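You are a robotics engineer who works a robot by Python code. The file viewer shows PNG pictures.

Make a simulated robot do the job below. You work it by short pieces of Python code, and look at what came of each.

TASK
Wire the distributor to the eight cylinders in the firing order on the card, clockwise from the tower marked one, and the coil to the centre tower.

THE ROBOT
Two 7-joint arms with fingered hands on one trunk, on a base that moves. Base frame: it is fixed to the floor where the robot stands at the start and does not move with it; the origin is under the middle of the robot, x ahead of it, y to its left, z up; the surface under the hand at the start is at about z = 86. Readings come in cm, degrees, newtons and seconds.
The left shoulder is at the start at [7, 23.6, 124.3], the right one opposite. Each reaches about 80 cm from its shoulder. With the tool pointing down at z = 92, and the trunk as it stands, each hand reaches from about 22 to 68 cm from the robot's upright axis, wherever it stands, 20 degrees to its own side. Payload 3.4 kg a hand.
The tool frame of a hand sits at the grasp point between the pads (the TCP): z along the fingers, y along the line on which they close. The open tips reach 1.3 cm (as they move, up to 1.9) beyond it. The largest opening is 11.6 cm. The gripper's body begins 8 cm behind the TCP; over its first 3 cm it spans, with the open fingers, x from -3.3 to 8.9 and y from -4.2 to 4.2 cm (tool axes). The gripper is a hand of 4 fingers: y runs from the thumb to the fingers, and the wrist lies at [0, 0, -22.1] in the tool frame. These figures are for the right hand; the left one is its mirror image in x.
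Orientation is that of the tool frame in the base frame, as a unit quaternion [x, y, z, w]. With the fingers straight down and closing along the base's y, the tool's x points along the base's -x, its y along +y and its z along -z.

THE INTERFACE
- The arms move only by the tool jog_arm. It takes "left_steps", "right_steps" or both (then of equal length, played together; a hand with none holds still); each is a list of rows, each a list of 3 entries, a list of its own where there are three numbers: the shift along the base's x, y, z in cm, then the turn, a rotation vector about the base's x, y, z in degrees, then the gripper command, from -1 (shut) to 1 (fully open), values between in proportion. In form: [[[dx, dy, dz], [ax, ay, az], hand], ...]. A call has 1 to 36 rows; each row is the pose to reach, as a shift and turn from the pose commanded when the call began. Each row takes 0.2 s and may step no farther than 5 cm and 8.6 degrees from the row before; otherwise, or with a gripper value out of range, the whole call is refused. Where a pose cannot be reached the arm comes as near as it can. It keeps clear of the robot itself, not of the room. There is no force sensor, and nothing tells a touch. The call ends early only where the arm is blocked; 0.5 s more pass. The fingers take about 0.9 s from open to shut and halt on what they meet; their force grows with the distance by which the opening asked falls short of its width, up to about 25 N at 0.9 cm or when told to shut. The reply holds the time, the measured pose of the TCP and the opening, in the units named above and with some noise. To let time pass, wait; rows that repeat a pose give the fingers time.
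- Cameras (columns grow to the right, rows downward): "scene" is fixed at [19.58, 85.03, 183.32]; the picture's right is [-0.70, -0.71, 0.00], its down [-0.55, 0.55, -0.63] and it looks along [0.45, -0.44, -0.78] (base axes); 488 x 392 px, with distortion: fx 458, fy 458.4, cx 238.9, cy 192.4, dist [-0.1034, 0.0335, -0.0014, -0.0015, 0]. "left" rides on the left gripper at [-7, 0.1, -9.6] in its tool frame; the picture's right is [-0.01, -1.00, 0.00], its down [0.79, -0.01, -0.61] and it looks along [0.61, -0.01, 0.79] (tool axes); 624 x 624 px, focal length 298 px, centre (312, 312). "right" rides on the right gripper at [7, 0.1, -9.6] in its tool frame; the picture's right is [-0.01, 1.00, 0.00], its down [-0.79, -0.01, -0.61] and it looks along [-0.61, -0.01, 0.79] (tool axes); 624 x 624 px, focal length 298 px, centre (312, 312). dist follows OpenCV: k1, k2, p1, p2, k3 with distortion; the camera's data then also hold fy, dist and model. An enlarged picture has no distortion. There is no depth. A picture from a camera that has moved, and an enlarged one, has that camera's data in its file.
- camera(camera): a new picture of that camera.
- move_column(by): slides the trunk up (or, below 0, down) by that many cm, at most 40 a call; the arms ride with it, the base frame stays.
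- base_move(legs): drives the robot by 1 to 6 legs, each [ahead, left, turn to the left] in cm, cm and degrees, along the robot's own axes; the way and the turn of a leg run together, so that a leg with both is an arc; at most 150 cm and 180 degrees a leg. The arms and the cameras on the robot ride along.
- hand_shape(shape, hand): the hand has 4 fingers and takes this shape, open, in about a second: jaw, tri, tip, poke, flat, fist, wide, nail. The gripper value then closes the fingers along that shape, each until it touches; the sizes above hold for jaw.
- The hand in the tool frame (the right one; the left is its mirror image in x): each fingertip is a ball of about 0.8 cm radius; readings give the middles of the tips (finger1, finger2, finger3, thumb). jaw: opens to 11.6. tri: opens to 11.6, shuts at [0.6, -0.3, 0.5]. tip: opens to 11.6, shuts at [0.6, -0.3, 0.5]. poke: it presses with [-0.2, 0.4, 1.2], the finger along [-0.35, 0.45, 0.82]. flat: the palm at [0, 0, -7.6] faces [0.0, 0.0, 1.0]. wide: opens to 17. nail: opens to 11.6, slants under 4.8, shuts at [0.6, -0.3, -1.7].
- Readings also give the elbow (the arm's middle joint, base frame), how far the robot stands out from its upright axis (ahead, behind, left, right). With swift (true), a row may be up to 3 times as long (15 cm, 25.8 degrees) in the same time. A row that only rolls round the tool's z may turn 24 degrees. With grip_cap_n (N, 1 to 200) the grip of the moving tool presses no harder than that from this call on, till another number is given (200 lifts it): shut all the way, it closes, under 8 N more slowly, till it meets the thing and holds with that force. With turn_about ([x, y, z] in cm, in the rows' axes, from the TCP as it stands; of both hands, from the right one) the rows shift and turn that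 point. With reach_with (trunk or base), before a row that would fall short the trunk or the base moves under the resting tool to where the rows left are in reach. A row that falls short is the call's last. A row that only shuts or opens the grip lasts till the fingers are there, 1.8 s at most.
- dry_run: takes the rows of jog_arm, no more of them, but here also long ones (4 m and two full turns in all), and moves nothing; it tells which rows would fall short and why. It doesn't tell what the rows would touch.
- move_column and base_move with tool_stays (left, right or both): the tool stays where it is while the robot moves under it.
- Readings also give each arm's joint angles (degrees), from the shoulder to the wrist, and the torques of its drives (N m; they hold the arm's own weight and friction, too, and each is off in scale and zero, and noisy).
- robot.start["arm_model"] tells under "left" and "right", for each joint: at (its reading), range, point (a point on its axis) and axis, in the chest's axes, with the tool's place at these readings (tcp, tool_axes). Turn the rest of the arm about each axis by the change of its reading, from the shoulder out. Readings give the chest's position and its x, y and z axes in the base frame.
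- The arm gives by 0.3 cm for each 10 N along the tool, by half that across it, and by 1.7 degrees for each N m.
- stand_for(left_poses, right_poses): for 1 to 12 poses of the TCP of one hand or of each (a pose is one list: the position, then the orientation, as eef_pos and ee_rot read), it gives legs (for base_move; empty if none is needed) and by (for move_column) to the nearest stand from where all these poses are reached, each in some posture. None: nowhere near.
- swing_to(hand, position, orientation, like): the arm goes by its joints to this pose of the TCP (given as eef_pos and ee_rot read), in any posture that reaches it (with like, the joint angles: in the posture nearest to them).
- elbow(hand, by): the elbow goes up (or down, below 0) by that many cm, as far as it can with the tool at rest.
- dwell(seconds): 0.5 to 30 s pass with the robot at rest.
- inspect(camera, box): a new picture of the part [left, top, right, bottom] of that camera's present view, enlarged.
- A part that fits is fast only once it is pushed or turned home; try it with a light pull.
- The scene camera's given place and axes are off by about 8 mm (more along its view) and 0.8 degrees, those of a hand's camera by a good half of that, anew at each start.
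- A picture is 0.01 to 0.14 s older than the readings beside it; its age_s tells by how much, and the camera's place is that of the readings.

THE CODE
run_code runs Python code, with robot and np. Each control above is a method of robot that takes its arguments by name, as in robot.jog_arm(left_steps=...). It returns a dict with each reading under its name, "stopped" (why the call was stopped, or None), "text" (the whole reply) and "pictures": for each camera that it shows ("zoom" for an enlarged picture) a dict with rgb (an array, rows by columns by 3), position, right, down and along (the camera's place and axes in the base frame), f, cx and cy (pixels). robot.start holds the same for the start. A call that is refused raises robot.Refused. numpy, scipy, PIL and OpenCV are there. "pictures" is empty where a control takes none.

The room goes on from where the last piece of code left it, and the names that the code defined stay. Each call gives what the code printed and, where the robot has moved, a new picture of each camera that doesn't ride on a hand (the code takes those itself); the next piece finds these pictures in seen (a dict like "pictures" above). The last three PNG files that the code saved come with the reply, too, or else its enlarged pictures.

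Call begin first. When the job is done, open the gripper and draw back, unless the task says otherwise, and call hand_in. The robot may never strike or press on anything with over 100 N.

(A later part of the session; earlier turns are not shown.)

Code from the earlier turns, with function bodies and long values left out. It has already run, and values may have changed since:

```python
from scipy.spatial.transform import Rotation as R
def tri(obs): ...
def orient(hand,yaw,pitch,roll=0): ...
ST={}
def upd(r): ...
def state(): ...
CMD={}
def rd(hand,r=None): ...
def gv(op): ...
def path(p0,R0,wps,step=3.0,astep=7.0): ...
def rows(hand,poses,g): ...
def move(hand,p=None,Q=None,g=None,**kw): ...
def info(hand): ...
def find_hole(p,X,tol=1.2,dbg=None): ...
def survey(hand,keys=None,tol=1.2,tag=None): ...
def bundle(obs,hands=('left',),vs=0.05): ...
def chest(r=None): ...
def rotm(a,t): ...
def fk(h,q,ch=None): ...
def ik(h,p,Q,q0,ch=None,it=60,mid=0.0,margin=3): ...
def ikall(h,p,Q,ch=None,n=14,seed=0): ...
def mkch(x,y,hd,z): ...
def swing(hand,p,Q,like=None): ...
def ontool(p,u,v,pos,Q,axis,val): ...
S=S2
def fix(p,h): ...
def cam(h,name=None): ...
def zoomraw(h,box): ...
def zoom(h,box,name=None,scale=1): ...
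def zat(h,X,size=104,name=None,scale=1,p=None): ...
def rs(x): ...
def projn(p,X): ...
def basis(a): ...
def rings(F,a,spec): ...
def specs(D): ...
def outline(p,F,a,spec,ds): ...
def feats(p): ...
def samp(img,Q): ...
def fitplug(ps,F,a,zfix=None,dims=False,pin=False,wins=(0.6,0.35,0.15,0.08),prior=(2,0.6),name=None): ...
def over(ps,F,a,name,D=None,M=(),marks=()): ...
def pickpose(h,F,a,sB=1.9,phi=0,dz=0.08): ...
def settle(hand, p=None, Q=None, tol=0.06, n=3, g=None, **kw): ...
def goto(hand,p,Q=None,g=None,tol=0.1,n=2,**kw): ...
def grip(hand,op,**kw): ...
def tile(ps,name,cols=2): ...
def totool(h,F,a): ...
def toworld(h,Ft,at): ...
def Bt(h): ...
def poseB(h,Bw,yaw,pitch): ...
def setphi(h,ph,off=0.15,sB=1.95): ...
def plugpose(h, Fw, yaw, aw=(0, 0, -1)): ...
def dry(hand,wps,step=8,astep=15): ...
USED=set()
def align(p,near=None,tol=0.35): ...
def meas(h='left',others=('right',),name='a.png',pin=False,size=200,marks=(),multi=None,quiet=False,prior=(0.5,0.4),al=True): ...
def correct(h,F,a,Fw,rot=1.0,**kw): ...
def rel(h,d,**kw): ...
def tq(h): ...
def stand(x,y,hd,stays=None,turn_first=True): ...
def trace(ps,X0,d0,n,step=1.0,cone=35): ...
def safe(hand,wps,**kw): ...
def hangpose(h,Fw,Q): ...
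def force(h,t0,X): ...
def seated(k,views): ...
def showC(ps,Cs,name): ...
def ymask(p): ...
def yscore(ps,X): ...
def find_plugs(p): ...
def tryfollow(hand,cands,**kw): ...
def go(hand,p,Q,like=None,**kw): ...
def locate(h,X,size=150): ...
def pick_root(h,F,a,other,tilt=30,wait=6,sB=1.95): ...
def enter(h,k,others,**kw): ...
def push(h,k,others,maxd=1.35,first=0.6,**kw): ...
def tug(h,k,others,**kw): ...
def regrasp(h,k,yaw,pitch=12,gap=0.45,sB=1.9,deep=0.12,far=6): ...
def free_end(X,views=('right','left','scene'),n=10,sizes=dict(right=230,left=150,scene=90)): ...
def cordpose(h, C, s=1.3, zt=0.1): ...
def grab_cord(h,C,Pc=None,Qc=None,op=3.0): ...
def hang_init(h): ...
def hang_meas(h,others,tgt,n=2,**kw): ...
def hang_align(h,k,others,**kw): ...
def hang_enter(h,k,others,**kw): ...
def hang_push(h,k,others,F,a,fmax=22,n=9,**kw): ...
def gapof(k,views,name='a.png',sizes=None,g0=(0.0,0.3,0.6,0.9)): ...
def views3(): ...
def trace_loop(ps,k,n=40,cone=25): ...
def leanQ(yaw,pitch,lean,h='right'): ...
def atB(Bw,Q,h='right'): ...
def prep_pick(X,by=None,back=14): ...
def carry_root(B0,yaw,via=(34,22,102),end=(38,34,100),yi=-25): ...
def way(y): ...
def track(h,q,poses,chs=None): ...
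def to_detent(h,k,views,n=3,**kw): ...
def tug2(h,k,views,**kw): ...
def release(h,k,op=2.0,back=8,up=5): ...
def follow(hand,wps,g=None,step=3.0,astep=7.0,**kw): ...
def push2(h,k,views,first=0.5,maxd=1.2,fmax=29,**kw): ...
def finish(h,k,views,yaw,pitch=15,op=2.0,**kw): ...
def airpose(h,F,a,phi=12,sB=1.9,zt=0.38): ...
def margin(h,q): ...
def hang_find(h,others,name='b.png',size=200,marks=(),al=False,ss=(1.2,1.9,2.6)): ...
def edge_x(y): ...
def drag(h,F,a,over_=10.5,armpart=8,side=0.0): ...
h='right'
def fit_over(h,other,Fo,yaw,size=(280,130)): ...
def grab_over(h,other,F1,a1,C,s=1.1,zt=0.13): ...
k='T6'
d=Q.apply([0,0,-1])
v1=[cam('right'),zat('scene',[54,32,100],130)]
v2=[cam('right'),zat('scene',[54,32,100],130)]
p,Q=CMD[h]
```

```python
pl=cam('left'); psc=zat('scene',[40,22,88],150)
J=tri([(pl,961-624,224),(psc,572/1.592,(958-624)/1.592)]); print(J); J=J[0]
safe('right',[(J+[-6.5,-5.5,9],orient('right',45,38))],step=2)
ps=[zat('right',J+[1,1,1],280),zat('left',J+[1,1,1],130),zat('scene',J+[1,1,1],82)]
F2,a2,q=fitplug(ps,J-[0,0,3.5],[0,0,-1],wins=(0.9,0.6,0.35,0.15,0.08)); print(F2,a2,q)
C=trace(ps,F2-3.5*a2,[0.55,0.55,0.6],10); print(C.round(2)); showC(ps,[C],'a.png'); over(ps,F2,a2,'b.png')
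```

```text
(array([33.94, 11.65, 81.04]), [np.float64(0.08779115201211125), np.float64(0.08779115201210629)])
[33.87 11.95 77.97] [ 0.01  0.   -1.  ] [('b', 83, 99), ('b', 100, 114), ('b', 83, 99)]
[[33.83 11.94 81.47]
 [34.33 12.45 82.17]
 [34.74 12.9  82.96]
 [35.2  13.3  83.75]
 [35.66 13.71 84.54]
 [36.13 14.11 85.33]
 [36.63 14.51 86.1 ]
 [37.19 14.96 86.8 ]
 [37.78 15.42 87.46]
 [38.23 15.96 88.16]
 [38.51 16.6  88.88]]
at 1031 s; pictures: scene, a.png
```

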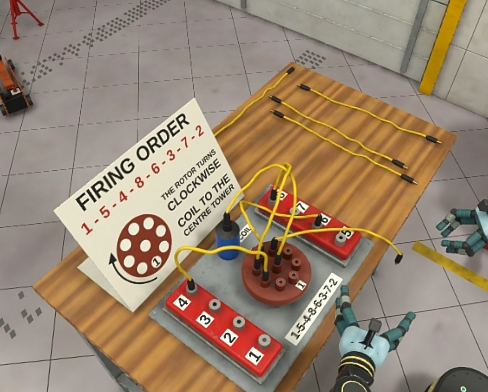

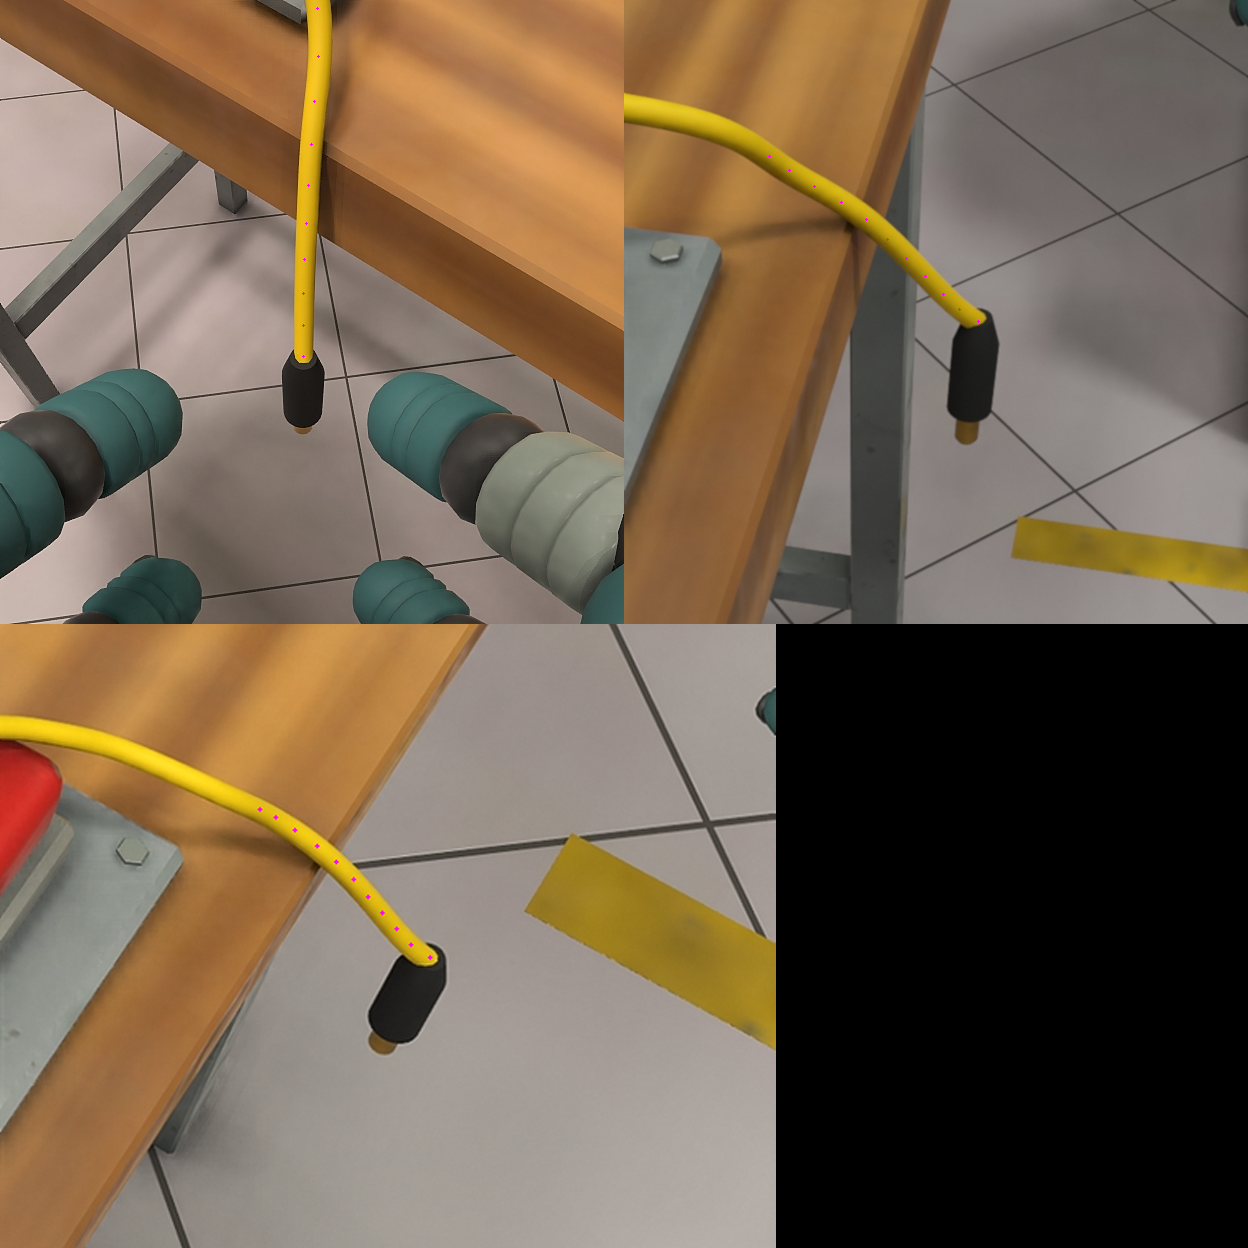

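```python
h='right'
G=C[1]*0.5+C[2]*0.5; Qg=orient(h,25,5); b=Bt(h).copy(); b[2]=0.1; Pg=G-Qg.apply(b); print(Pg, Pg+Qg.apply([1.9,0,0.5]),Pg+Qg.apply([1.9,1.9,0.5]),Pg+Qg.apply([1.9,-1.9,0.5]),edge_x(11))
Qg=orient(h,14,2); Pg=G-Qg.apply(b); print(Pg+Qg.apply([1.9,1.9,0.5]),Pg+Qg.apply([1.9,-1.9,0.5]))
print(dry(h,[(Pg-Qg.apply([0,0,5]),Qg),(Pg,Qg),(Pg+[-4,12,2],Qg)]))
```

```text
[34.6  12.71 84.46] [35.2  12.99 86.31] [36.   11.26 86.31] [34.39 14.71 86.31] 37.084
[35.51 10.96 86.35] [34.59 14.65 86.35]
right hand would fall short: row 6 (row 6: the arm would meet the robot's body; short by 4.3 cm and 0.0 degrees; another posture of the arm reaches the last pose; with reach_with the robot looks for a place from which the rows are in reach)
at 1031 s; pictures: scene
```

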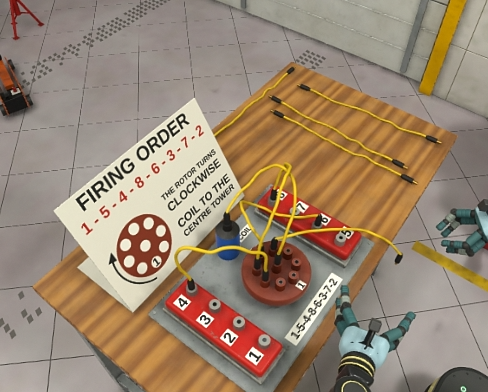

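```python
safe('left',[(np.array([26,42,101.]),orient('left',-70,18))],step=2)
stand(-19,24,0,stays='right'); info('left')
Qe=orient(h,28,15); Pe=np.array([29.5,21,86.5])
print(dry(h,[(Pg-Qg.apply([0,0,5]),Qg),(Pg,Qg),(Pe,Qe)]))
safe(h,[(Pg-Qg.apply([0,0,5]),Qg)],step=1.5); goto(h,Pg,Qg,step=0.8)
z0=zat(h,G,260)
grip(h,0); print(ST['r'][h+'_fingertips'])
safe(h,[(Pg+[-1,1,2],Qg),(Pe+[0,0,1.5],Qe)],step=1.0,astep=4); upd(robot.dwell(seconds=1))
tile([z0,cam(h),cam('left'),zat('scene',[40,25,88],150)],'a.png')
```

```text
base [-19.28, 23.67, 0.4] L [29.14, 48.6, 101.36] R [27.27, 5.95, 90.08]
left [29.14, 48.6, 101.36] [0.509, 0.628, -0.369, 0.459] open 11.59 J [13.3, 54.7, -13.1, 87.7, 126.8, -73.8, 6.4] elb [-6.39, 69.73, 109.21] base [-19.28, 23.67, 0.4] chest [-19.01, 24.01, 124.34]
every row is in reach
[[1.99, 1.17, 0.48], [-1.92, 1.27, 0.56], [-1.86, -0.66, 0.58], [1.9, -0.16, 0.55]]
at 1047 s; pictures: scene, a.png
```

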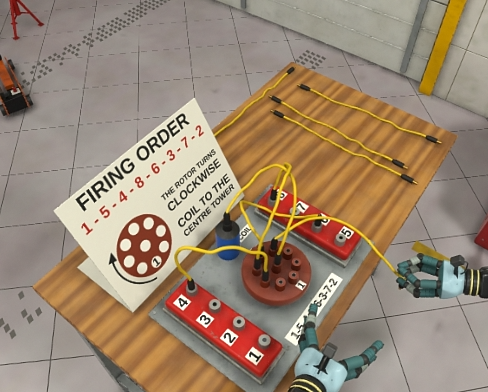

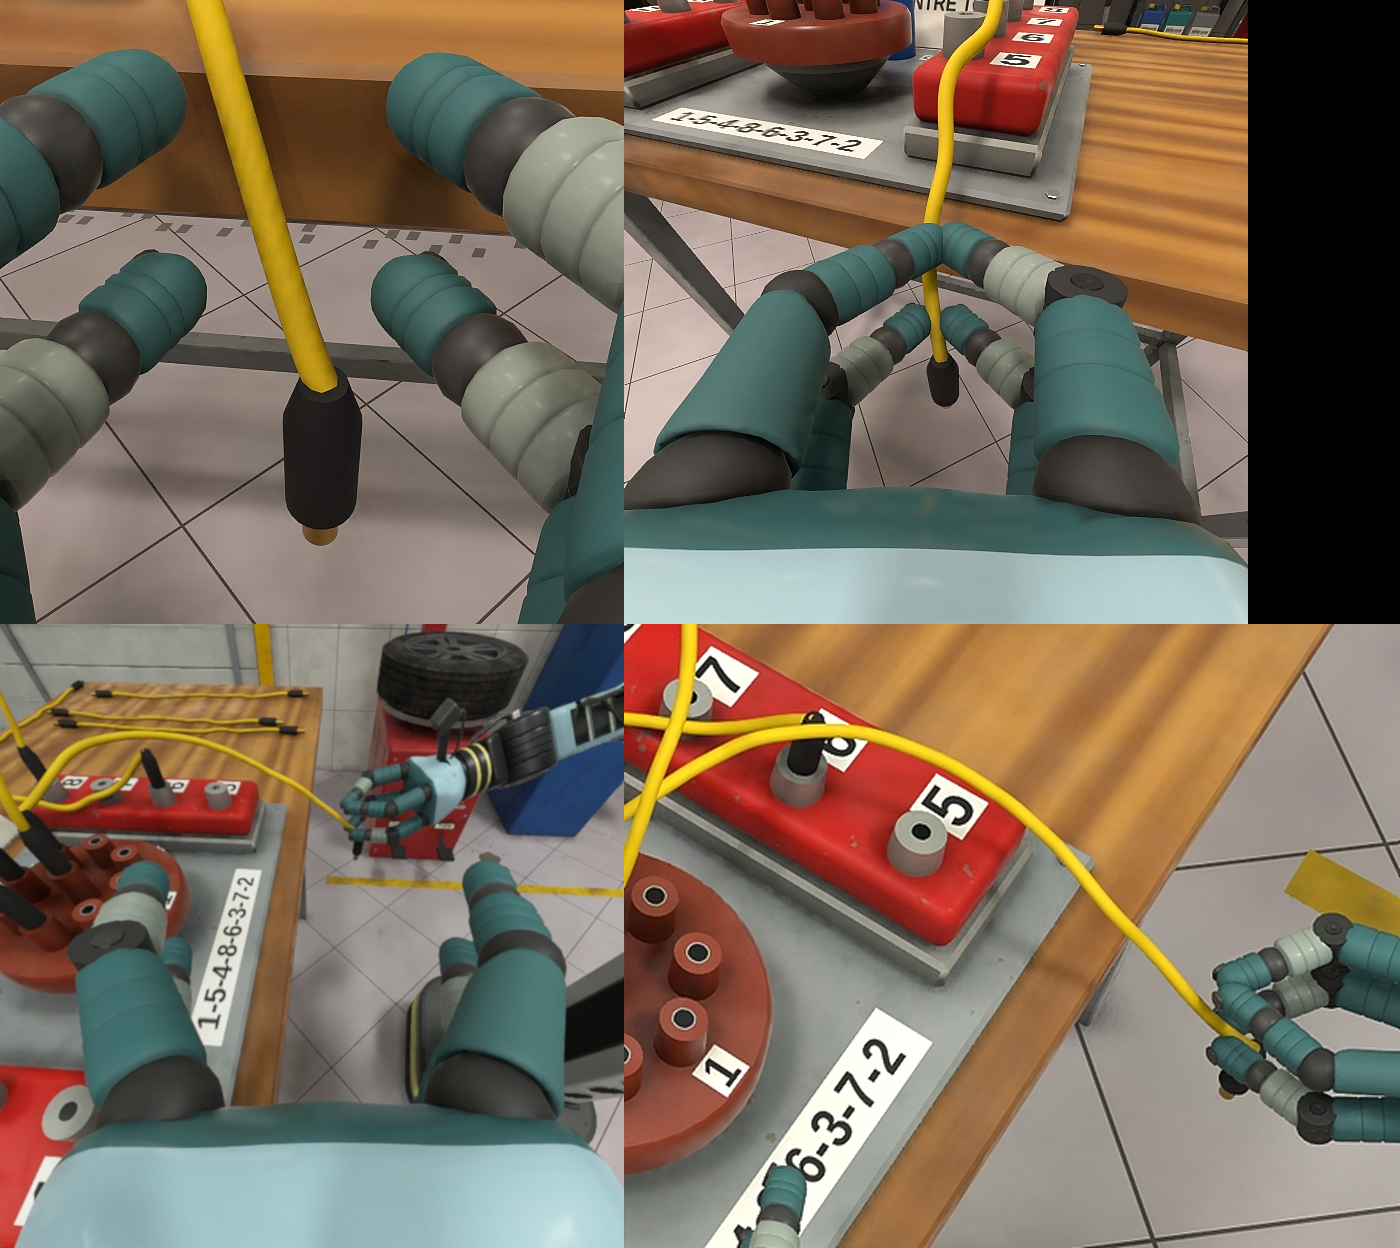

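```python
Qe=orient(h,35,12); Pe=np.array([28.5,29,84])
print(dry(h,[(Pe+[0,0,3],Qe),(Pe,Qe),(Pe+[-5,-3,2],Qe)]))
safe(h,[(Pe+[0,0,3],Qe),(Pe+[1,0.5,-2],Qe)],step=1.0,astep=4); upd(robot.dwell(seconds=0.5))
grip(h,3.5); upd(robot.dwell(seconds=1.5))
tile([cam(h),cam('left'),zat('scene',[40,30,88],150)],'a.png'); info(h)
```

```text
every row is in reach
right [29.67, 29.58, 82.03] [0.741, 0.234, 0.6, -0.191] open 3.61 J [-5.3, 2.0, -32.7, 81.4, -39.1, 2.9, 127.5] elb [-12.13, 0.66, 97.15] base [-19.28, 23.66, 0.4] chest [-18.95, 24.12, 124.35]
at 1057 s; pictures: scene, a.png
```

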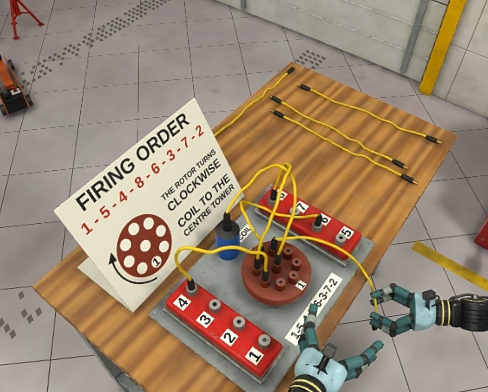

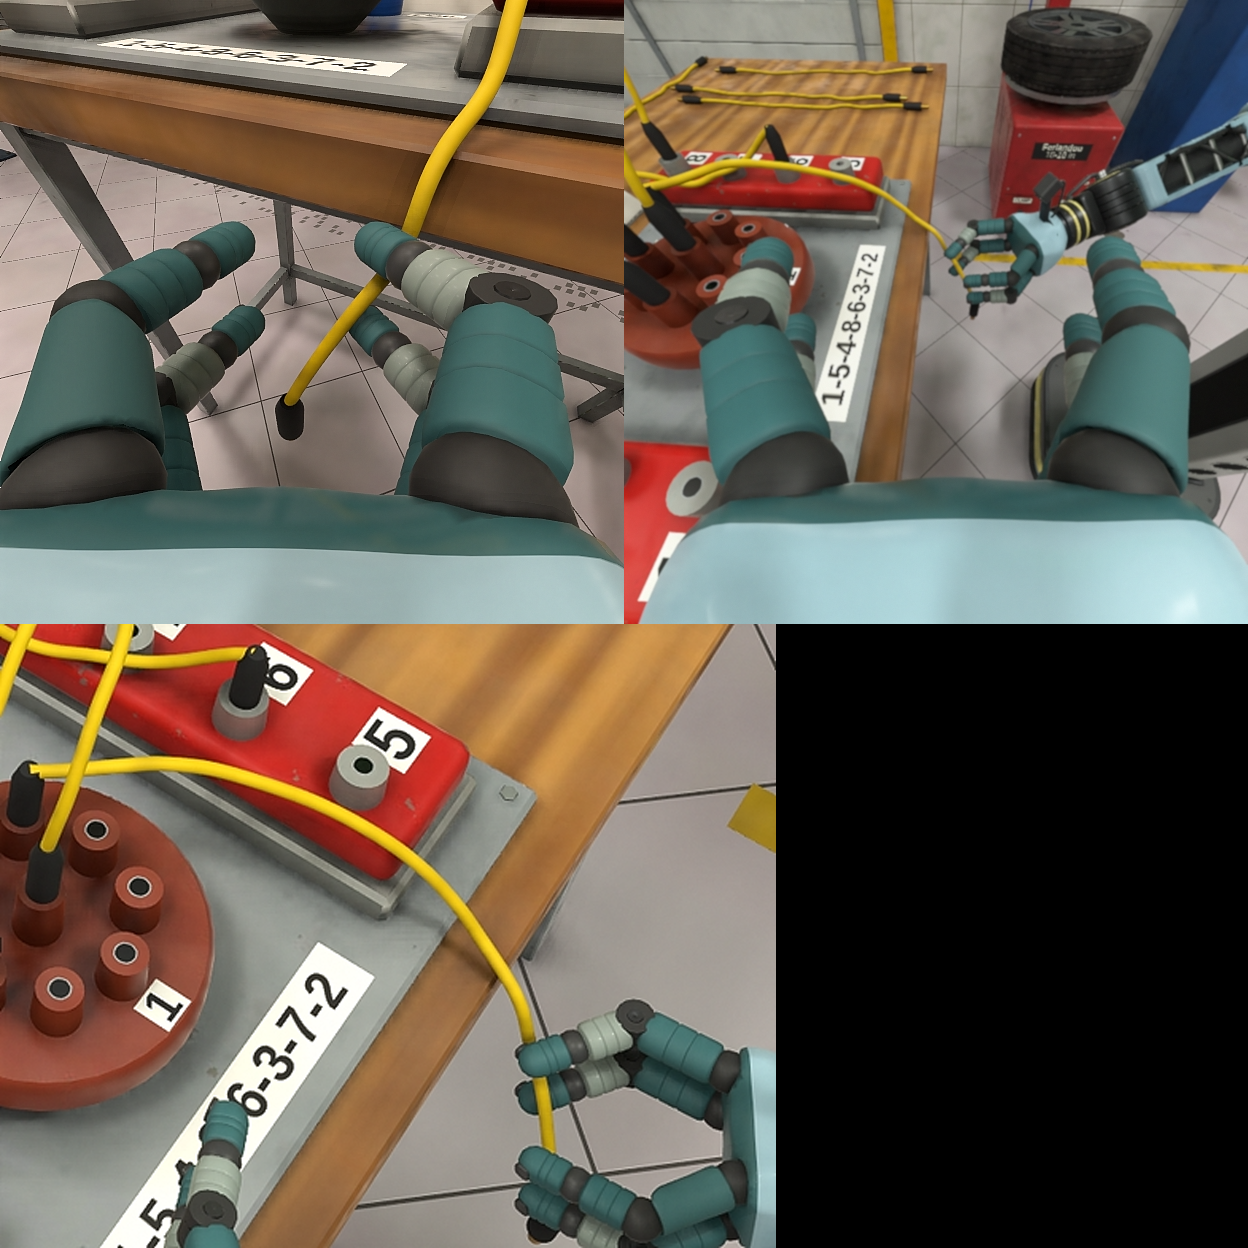

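```python
grip(h,5.0); p,Q=CMD[h]
safe(h,[(p+[-5,-3,-0.5],Q),(p+[-7.5,-3,4],orient(h,22,30))],step=1,astep=4); upd(robot.dwell(seconds=3))
pr=cam(h); pl=cam('left'); psc=zat('scene',[34,30,84],120); tile([pr,pl,psc],'a.png'); info(h)
```

```text
right [21.96, 26.58, 86.1] [0.849, 0.166, 0.492, -0.098] open 4.98 J [-15.6, 10.2, -43.9, 112.7, -34.7, -40.4, 126.5] elb [-17.55, -2.3, 97.51] base [-19.28, 23.66, 0.4] chest [-18.99, 24.11, 124.37]
at 1067 s; pictures: scene, a.png
```

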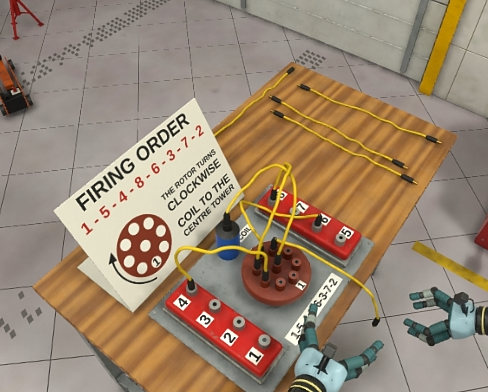

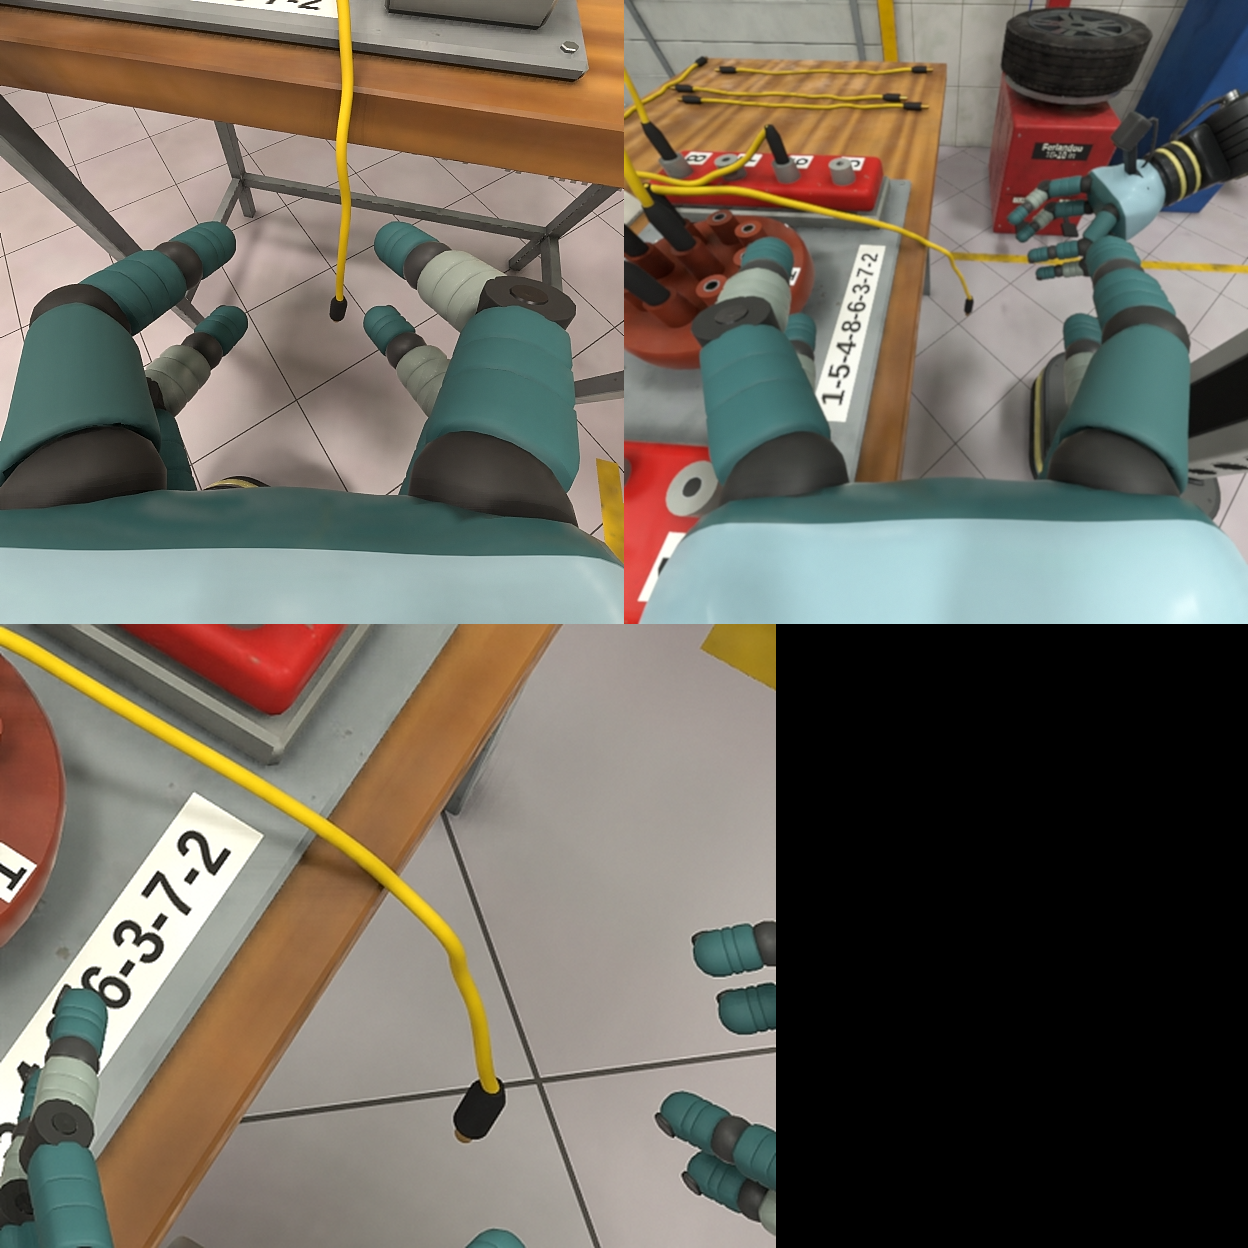

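```python
def cordpose2(h,C,s,yaw,zt=0.1):
    def at(t): i=int(t); return C[i]+(C[i+1]-C[i])*(t-i)
    G=at(s); d=at(s+3.8)-G; d/=np.linalg.norm(d)
    f=np.array([np.cos(np.radians(yaw)),np.sin(np.radians(yaw)),0]); y=np.cross(d,f) ; y/=np.linalg.norm(y)
    z=np.cross(y,d); x=d if h=='right' else -d
    Q=R.from_matrix(np.array([x,np.cross(z,x),z]).T); b=Bt(h).copy(); b[2]=zt
    print('cord dir',d,'approach',z); return G-Q.apply(b),Q
J=tri([(pr,339,299),(pl,969-624,301),(psc,490/1.592,(1086-624)/1.592)]); print(J); J=J[0]
safe(h,[(J+[-6,-2,7],orient(h,20,28))],step=1.5)
ps=[zat('right',J+[0.5,0,1],280),zat('left',J+[0.5,0,1],130),zat('scene',J+[0.5,0,1],82)]
F2,a2,q=fitplug(ps,J-[0,0,3.5],[0,0,-1],wins=(0.9,0.6,0.35,0.15,0.08)); print(F2,a2,q)
C=trace(ps,F2-3.5*a2,[0.4,0.0,0.9],9); print(C.round(2)); showC(ps,[C],'a.png')
Pc,Qc=cordpose2(h,C,1.4,22); print(Pc)
print(dry(h,[(Pc-Qc.apply([0,0,4]),Qc),(Pc,Qc),(np.array([28,32,100.]),orient(h,25,15)),(np.array([33,40,108.]),orient(h,30,10))]))
```

```text
(array([28.51, 26.61, 72.84]), [np.float64(0.07177470163479444), np.float64(0.22648983955963475), np.float64(0.2862540597170319)])
[28.41 26.58 69.85] [ 0.01 -0.01 -1.  ] [('b', 84, 99), ('b', 87, 99), ('b', 75, 91)]
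[[28.37 26.61 73.35]
 [28.68 26.84 74.27]
 [28.98 26.99 75.22]
 [29.27 27.13 76.16]
 [29.56 27.22 77.12]
 [29.8  27.33 78.08]
 [30.14 27.46 79.01]
 [30.57 27.57 79.91]
 [30.99 27.73 80.8 ]
 [31.38 27.8  81.72]]
cord dir [0.28 0.12 0.95] approach [ 0.88  0.36 -0.31]
[29.25 27.09 76.49]
right hand would fall short: row 1, 2, 3 (row 1: the arm would meet the robot's body; short by 1.0 cm and 3.0 degrees; another posture of the arm reaches the last pose; with reach_with the robot looks for a place from which the rows are in reach)
at 1069 s; pictures: scene, a.png
```

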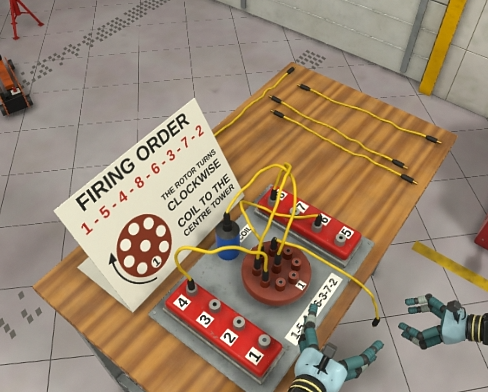

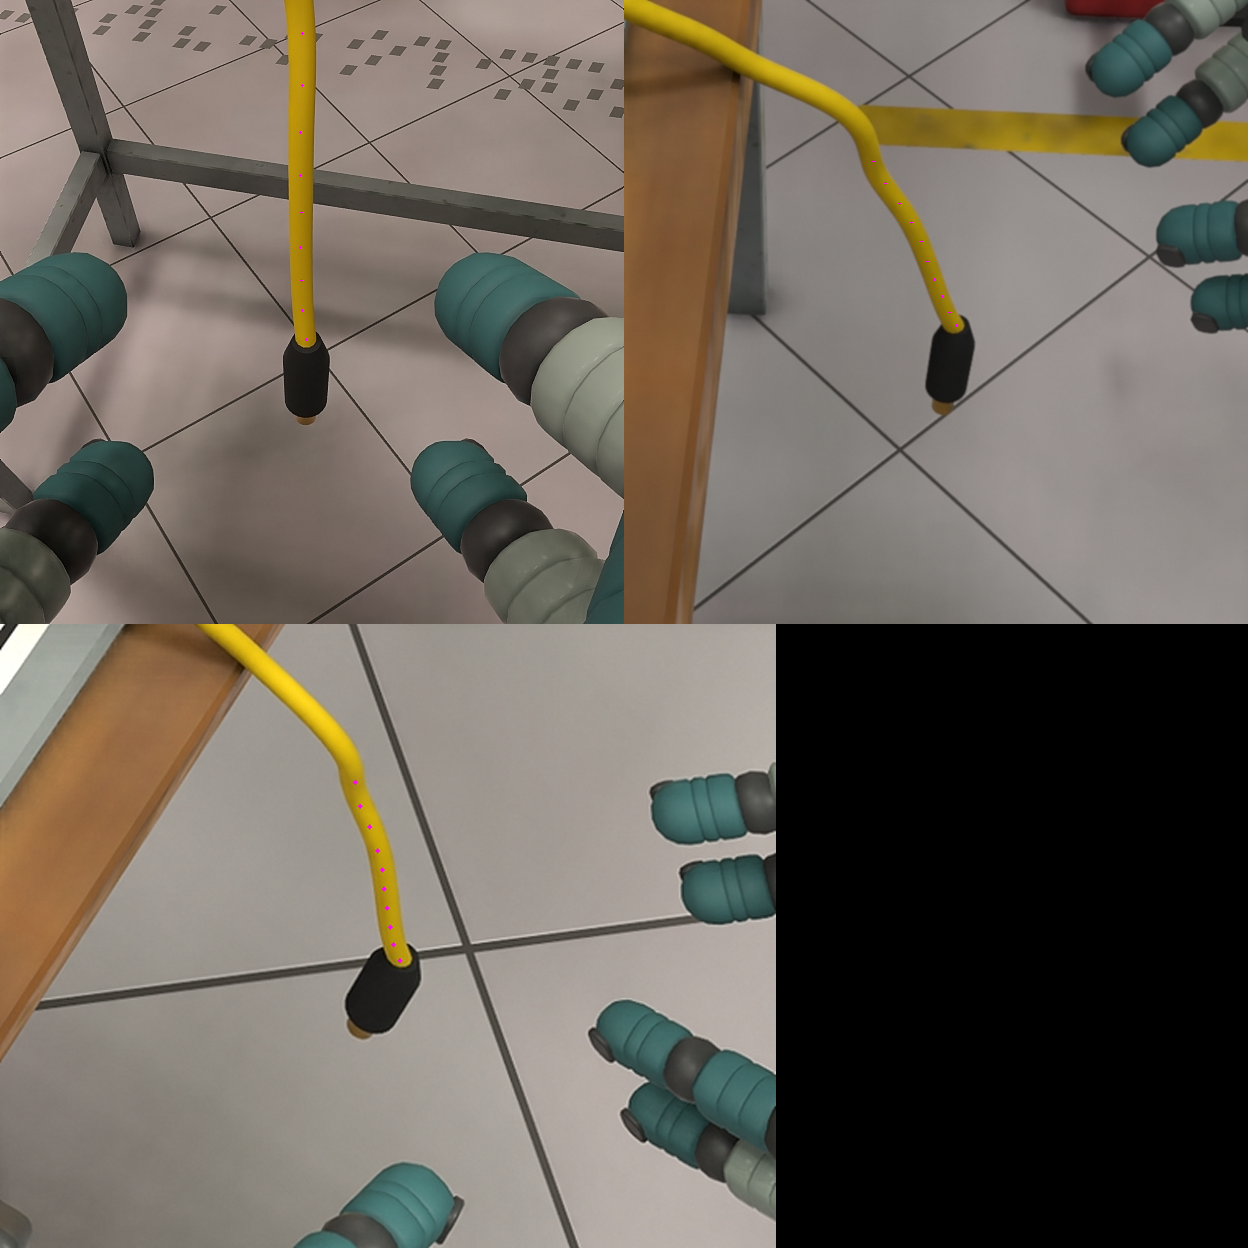

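```python
safe('left',[(np.array([27,52,104.]),orient('left',-70,18))],step=2)
stand(-18,38,0,stays='right'); grip(h,3.0)
print(dry(h,[(Pc-Qc.apply([0,0,4]),Qc),(Pc,Qc),(np.array([28,32,100.]),orient(h,25,15)),(np.array([33,42,108.]),orient(h,30,10))]))
safe(h,[(Pc-Qc.apply([0,0,4]),Qc)],step=1.5); CMD[h]=(rd(h)[0],Qc)
ps=[zat('right',C[2],280),zat('scene',C[2],82)]
safe(h,[(Pc-Qc.apply([0,0,0.4]),Qc)],step=0.8); CMD[h]=(rd(h)[0],Qc); goto(h,Pc,Qc,tol=0.08,step=0.3); print('err in tool',Qc.inv().apply(rd(h)[0]-Pc))
ps+=[zat('right',C[2],280),zat('scene',C[2],82)]
grip(h,0); print(ST['r'][h+'_fingertips']); rel(h,[-0.5,0,4],step=1); print(ST['r'][h+'_fingertips'])
showC(ps,[C],'a.png'); tile([zat(h,C[2]+[0,0,4],280)],'b.png')
```

```text
base [-17.9, 38.52, 0.5] L [28.25, 66.29, 103.94] R [22.53, 24.66, 79.85]
every row is in reach
err in tool [-0.01 -0.07 -0.09]
[[1.93, 1.14, 0.53], [-1.89, 1.0, 0.69], [-1.9, -1.03, 0.72], [1.88, -0.86, 0.59]]
[[1.86, 1.17, 0.46], [-1.93, 0.91, 0.58], [-1.95, -0.81, 0.53], [1.97, -0.75, 0.67]]
at 1084 s; pictures: scene, a.png, b.png
```

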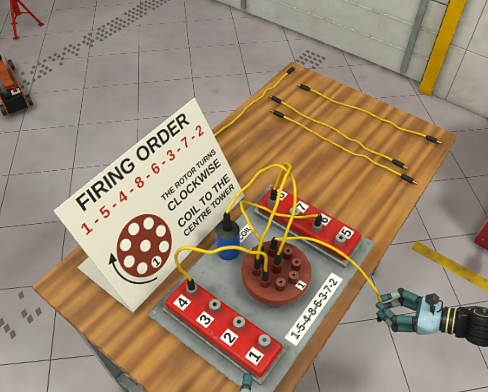

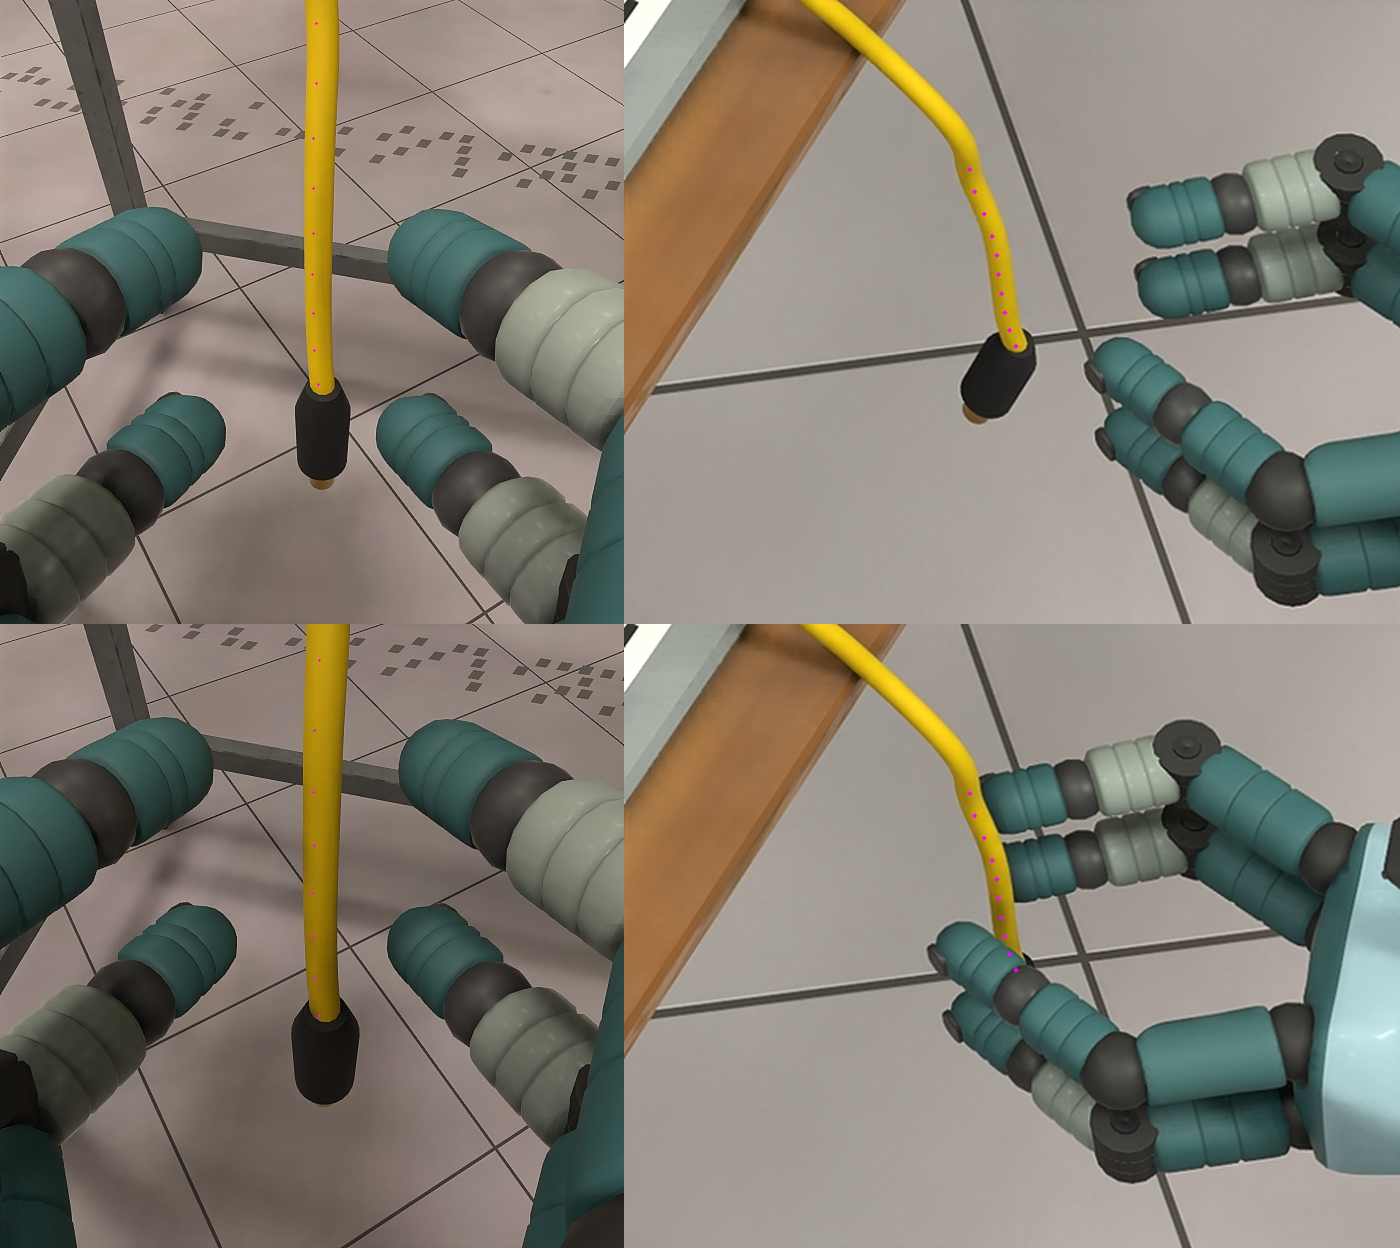

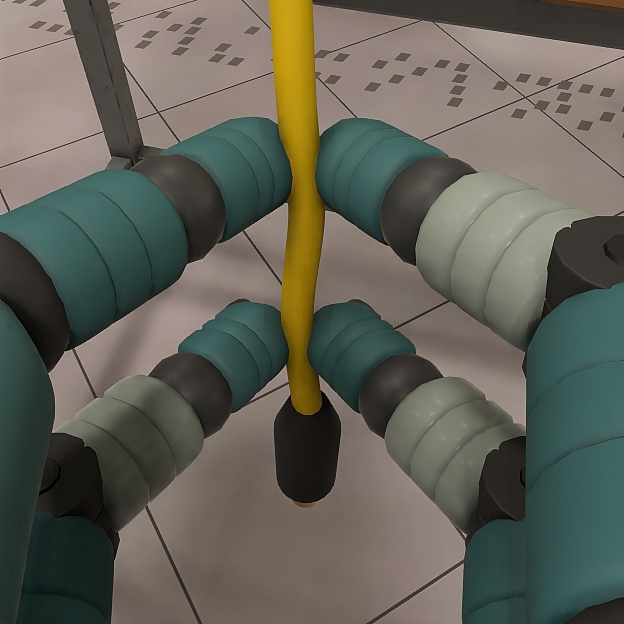

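```python
k='c3'; tgt=S[k]
safe(h,[(np.array([28,30,95.]),orient(h,24,15)),(np.array([31,38,106.]),orient(h,25,12))],step=1.5,astep=4)
go('left',[32,76,104],orient('left',-75,14))
stand(-14,55,0,stays='right')
safe(h,[(np.array([37,50,108.]),orient(h,22,10))],step=1.5,astep=4)
go('left',[48,84,101],orient('left',-80,8)); info('left'); info(h)
tile([cam(h),cam('left'),zat('scene',[47,50,100],190)],'a.png')
```

```text
base [-15.25, 51.48, -0.0] L [34.81, 88.86, 104.13] R [31.05, 38.16, 106.14]
no: left hand would fall short: row 1, 2 (row 1: the arm is stretched; short by 0.5 cm and 0.0 degrees; no clear posture reaches the last pose from here; it does with the bas
Traceback (most recent call last):
  File "code173", line 7, in <module>
    go('left',[48,84,101],orient('left',-80,8)); info('left'); info(h)
    ~~^^^^^^^^^^^^^^^^^^^^^^^^^^^^^^^^^^^^^^^^^
  File "code56", line 11, in go
    if not tryfollow(hand,[[(p,Q)]],**kw): swing(hand,p,Q,like)
                                           ~~~~~^^^^^^^^^^^^^^^
  File "code10", line 4, in swing
    r=upd(robot.swing_to(hand=hand,position=[float(a) for a in p],orientation=[float(a) for a in Q.as_quat()],**kw))
          ~~~~~~~~~~~~~~^^^^^^^^^^^^^^^^^^^^^^^^^^^^^^^^^^^^^^^^^^^^^^^^^^^^^^^^^^^^^^^^^^^^^^^^^^^^^^^^^^^^^^^^^^^
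Refused: it found no way there; nothing moved
at 1097 s; pictures: scene
```

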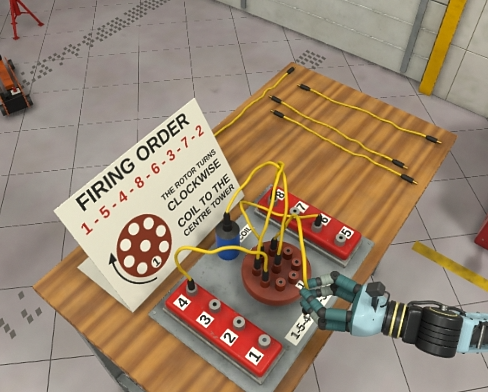

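```python
stand(-13,60,0,stays='right')
print(tryfollow('left',[[(np.array([x,84,101.]),orient('left',-78,8))] for x in (47,45,43)],step=2.5)); info('left'); info(h)
tile([cam(h),cam('left'),zat('scene',[47,45,102],190)],'a.png')
```

```text
base [-13.55, 59.78, -0.0] L [37.07, 97.31, 104.01] R [36.9, 50.05, 108.23]
True
left [47.16, 84.03, 101.16] [0.475, 0.588, -0.412, 0.509] open 11.59 J [49.7, 30.6, -21.7, 33.7, 118.0, -91.4, -8.3] elb [13.81, 96.39, 110.93] base [-13.56, 59.77, -0.0] chest [-12.84, 59.47, 124.38]
right [36.9, 50.04, 108.23] [0.751, 0.148, 0.631, -0.124] open 0.02 J [2.9, 39.7, -30.9, 138.1, -8.2, -44.4, 132.9] elb [-2.2, 19.6, 102.6] base [-13.56, 59.77, -0.0] chest [-12.84, 59.47, 124.38]
at 1105 s; pictures: scene, a.png
```

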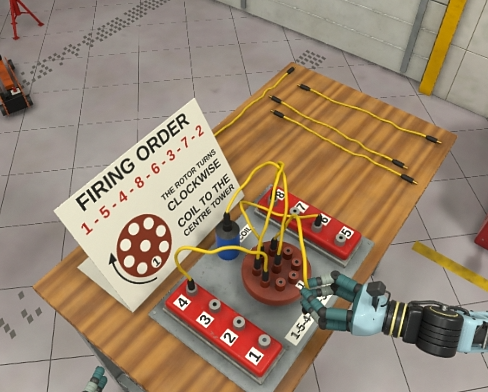

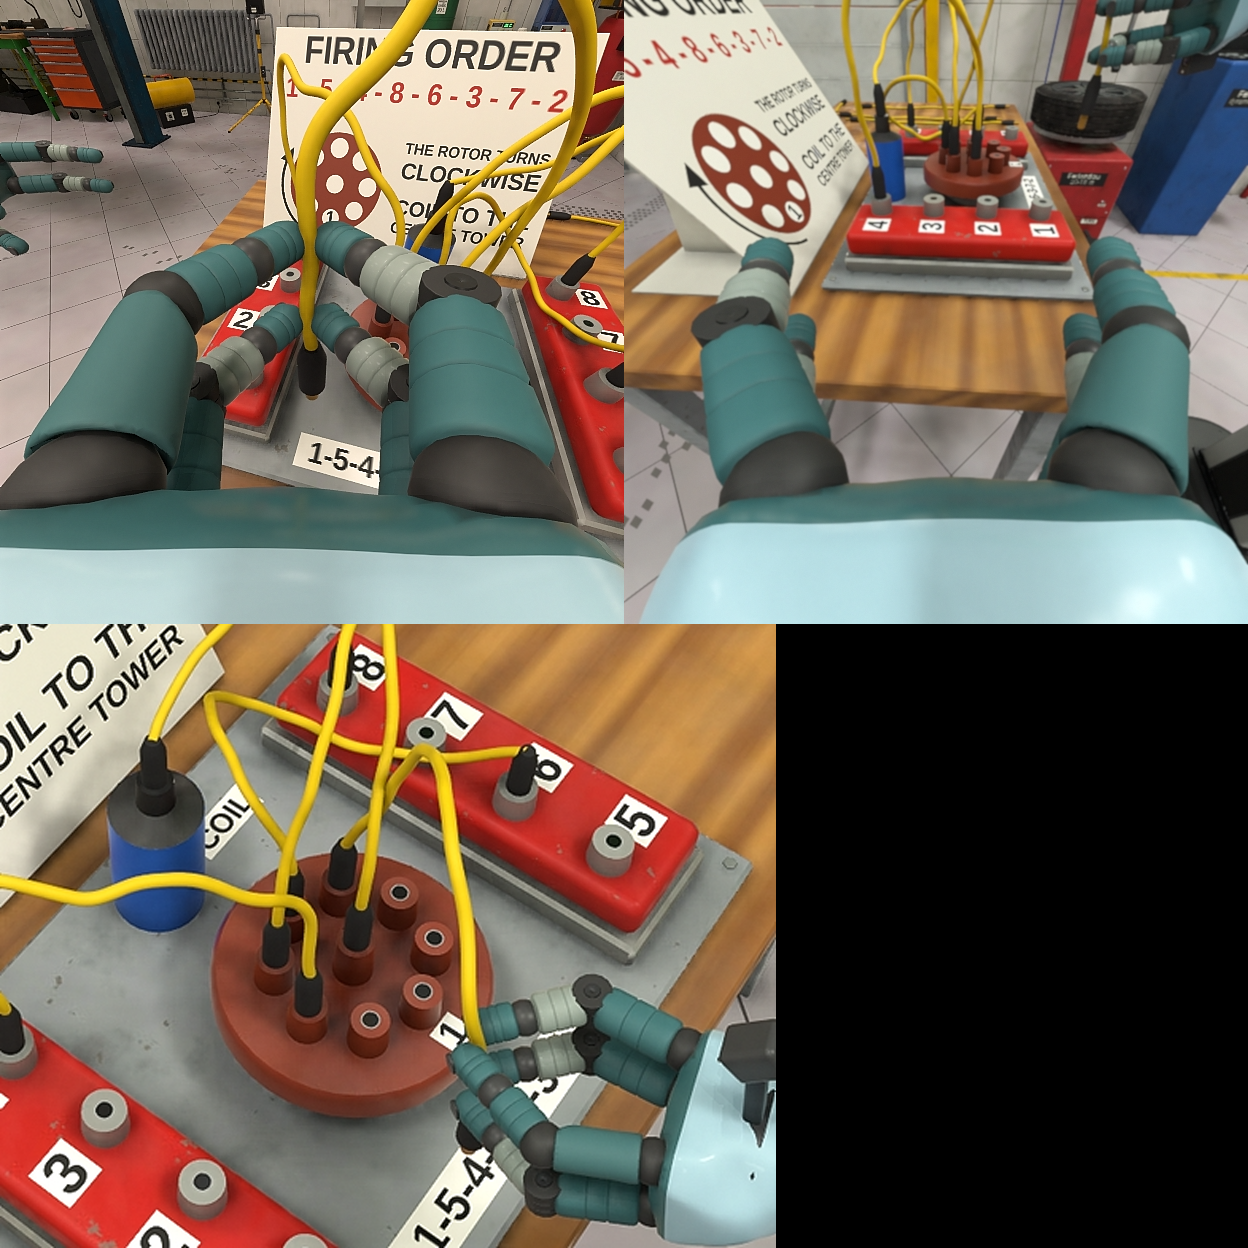

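```python
Qi=orient(h,14,10); hang_init(h); hang_find(h,['left'],name=None or 't.png',size=240)
safe(h,[hangpose(h,[44,57,99.5],Qi),hangpose(h,tgt+[0,0,3],Qi)],step=1.0,astep=3); upd(robot.dwell(seconds=2))
hang_find(h,['left'],name='b.png',size=240,marks=[tgt],al=True); info(h)
tile([cam(h),cam('left'),zat('scene',[50,50,102],190)],'a.png')
```

```text
hang [ 36.99  49.94 101.08] [ 0.02 -0.   -1.  ] [('b', 64, 101), ('b', 56, 152)] joint in tool [-3.6   0.1   0.62]
hang [52.71 58.96 96.85] [ 0.01  0.   -1.  ] [('b', 89, 101), ('b', 107, 135)] joint in tool [-3.5   0.3   0.41]
right [52.79, 59.3, 103.87] [0.76, 0.095, 0.638, -0.078] open 0.02 J [26.8, 6.1, -39.2, 91.1, -24.6, -38.8, 134.5] elb [8.39, 34.96, 100.97] base [-13.56, 59.77, -0.0] chest [-12.63, 59.64, 124.5]
at 1112 s; pictures: scene, t.png, b.png, a.png
```

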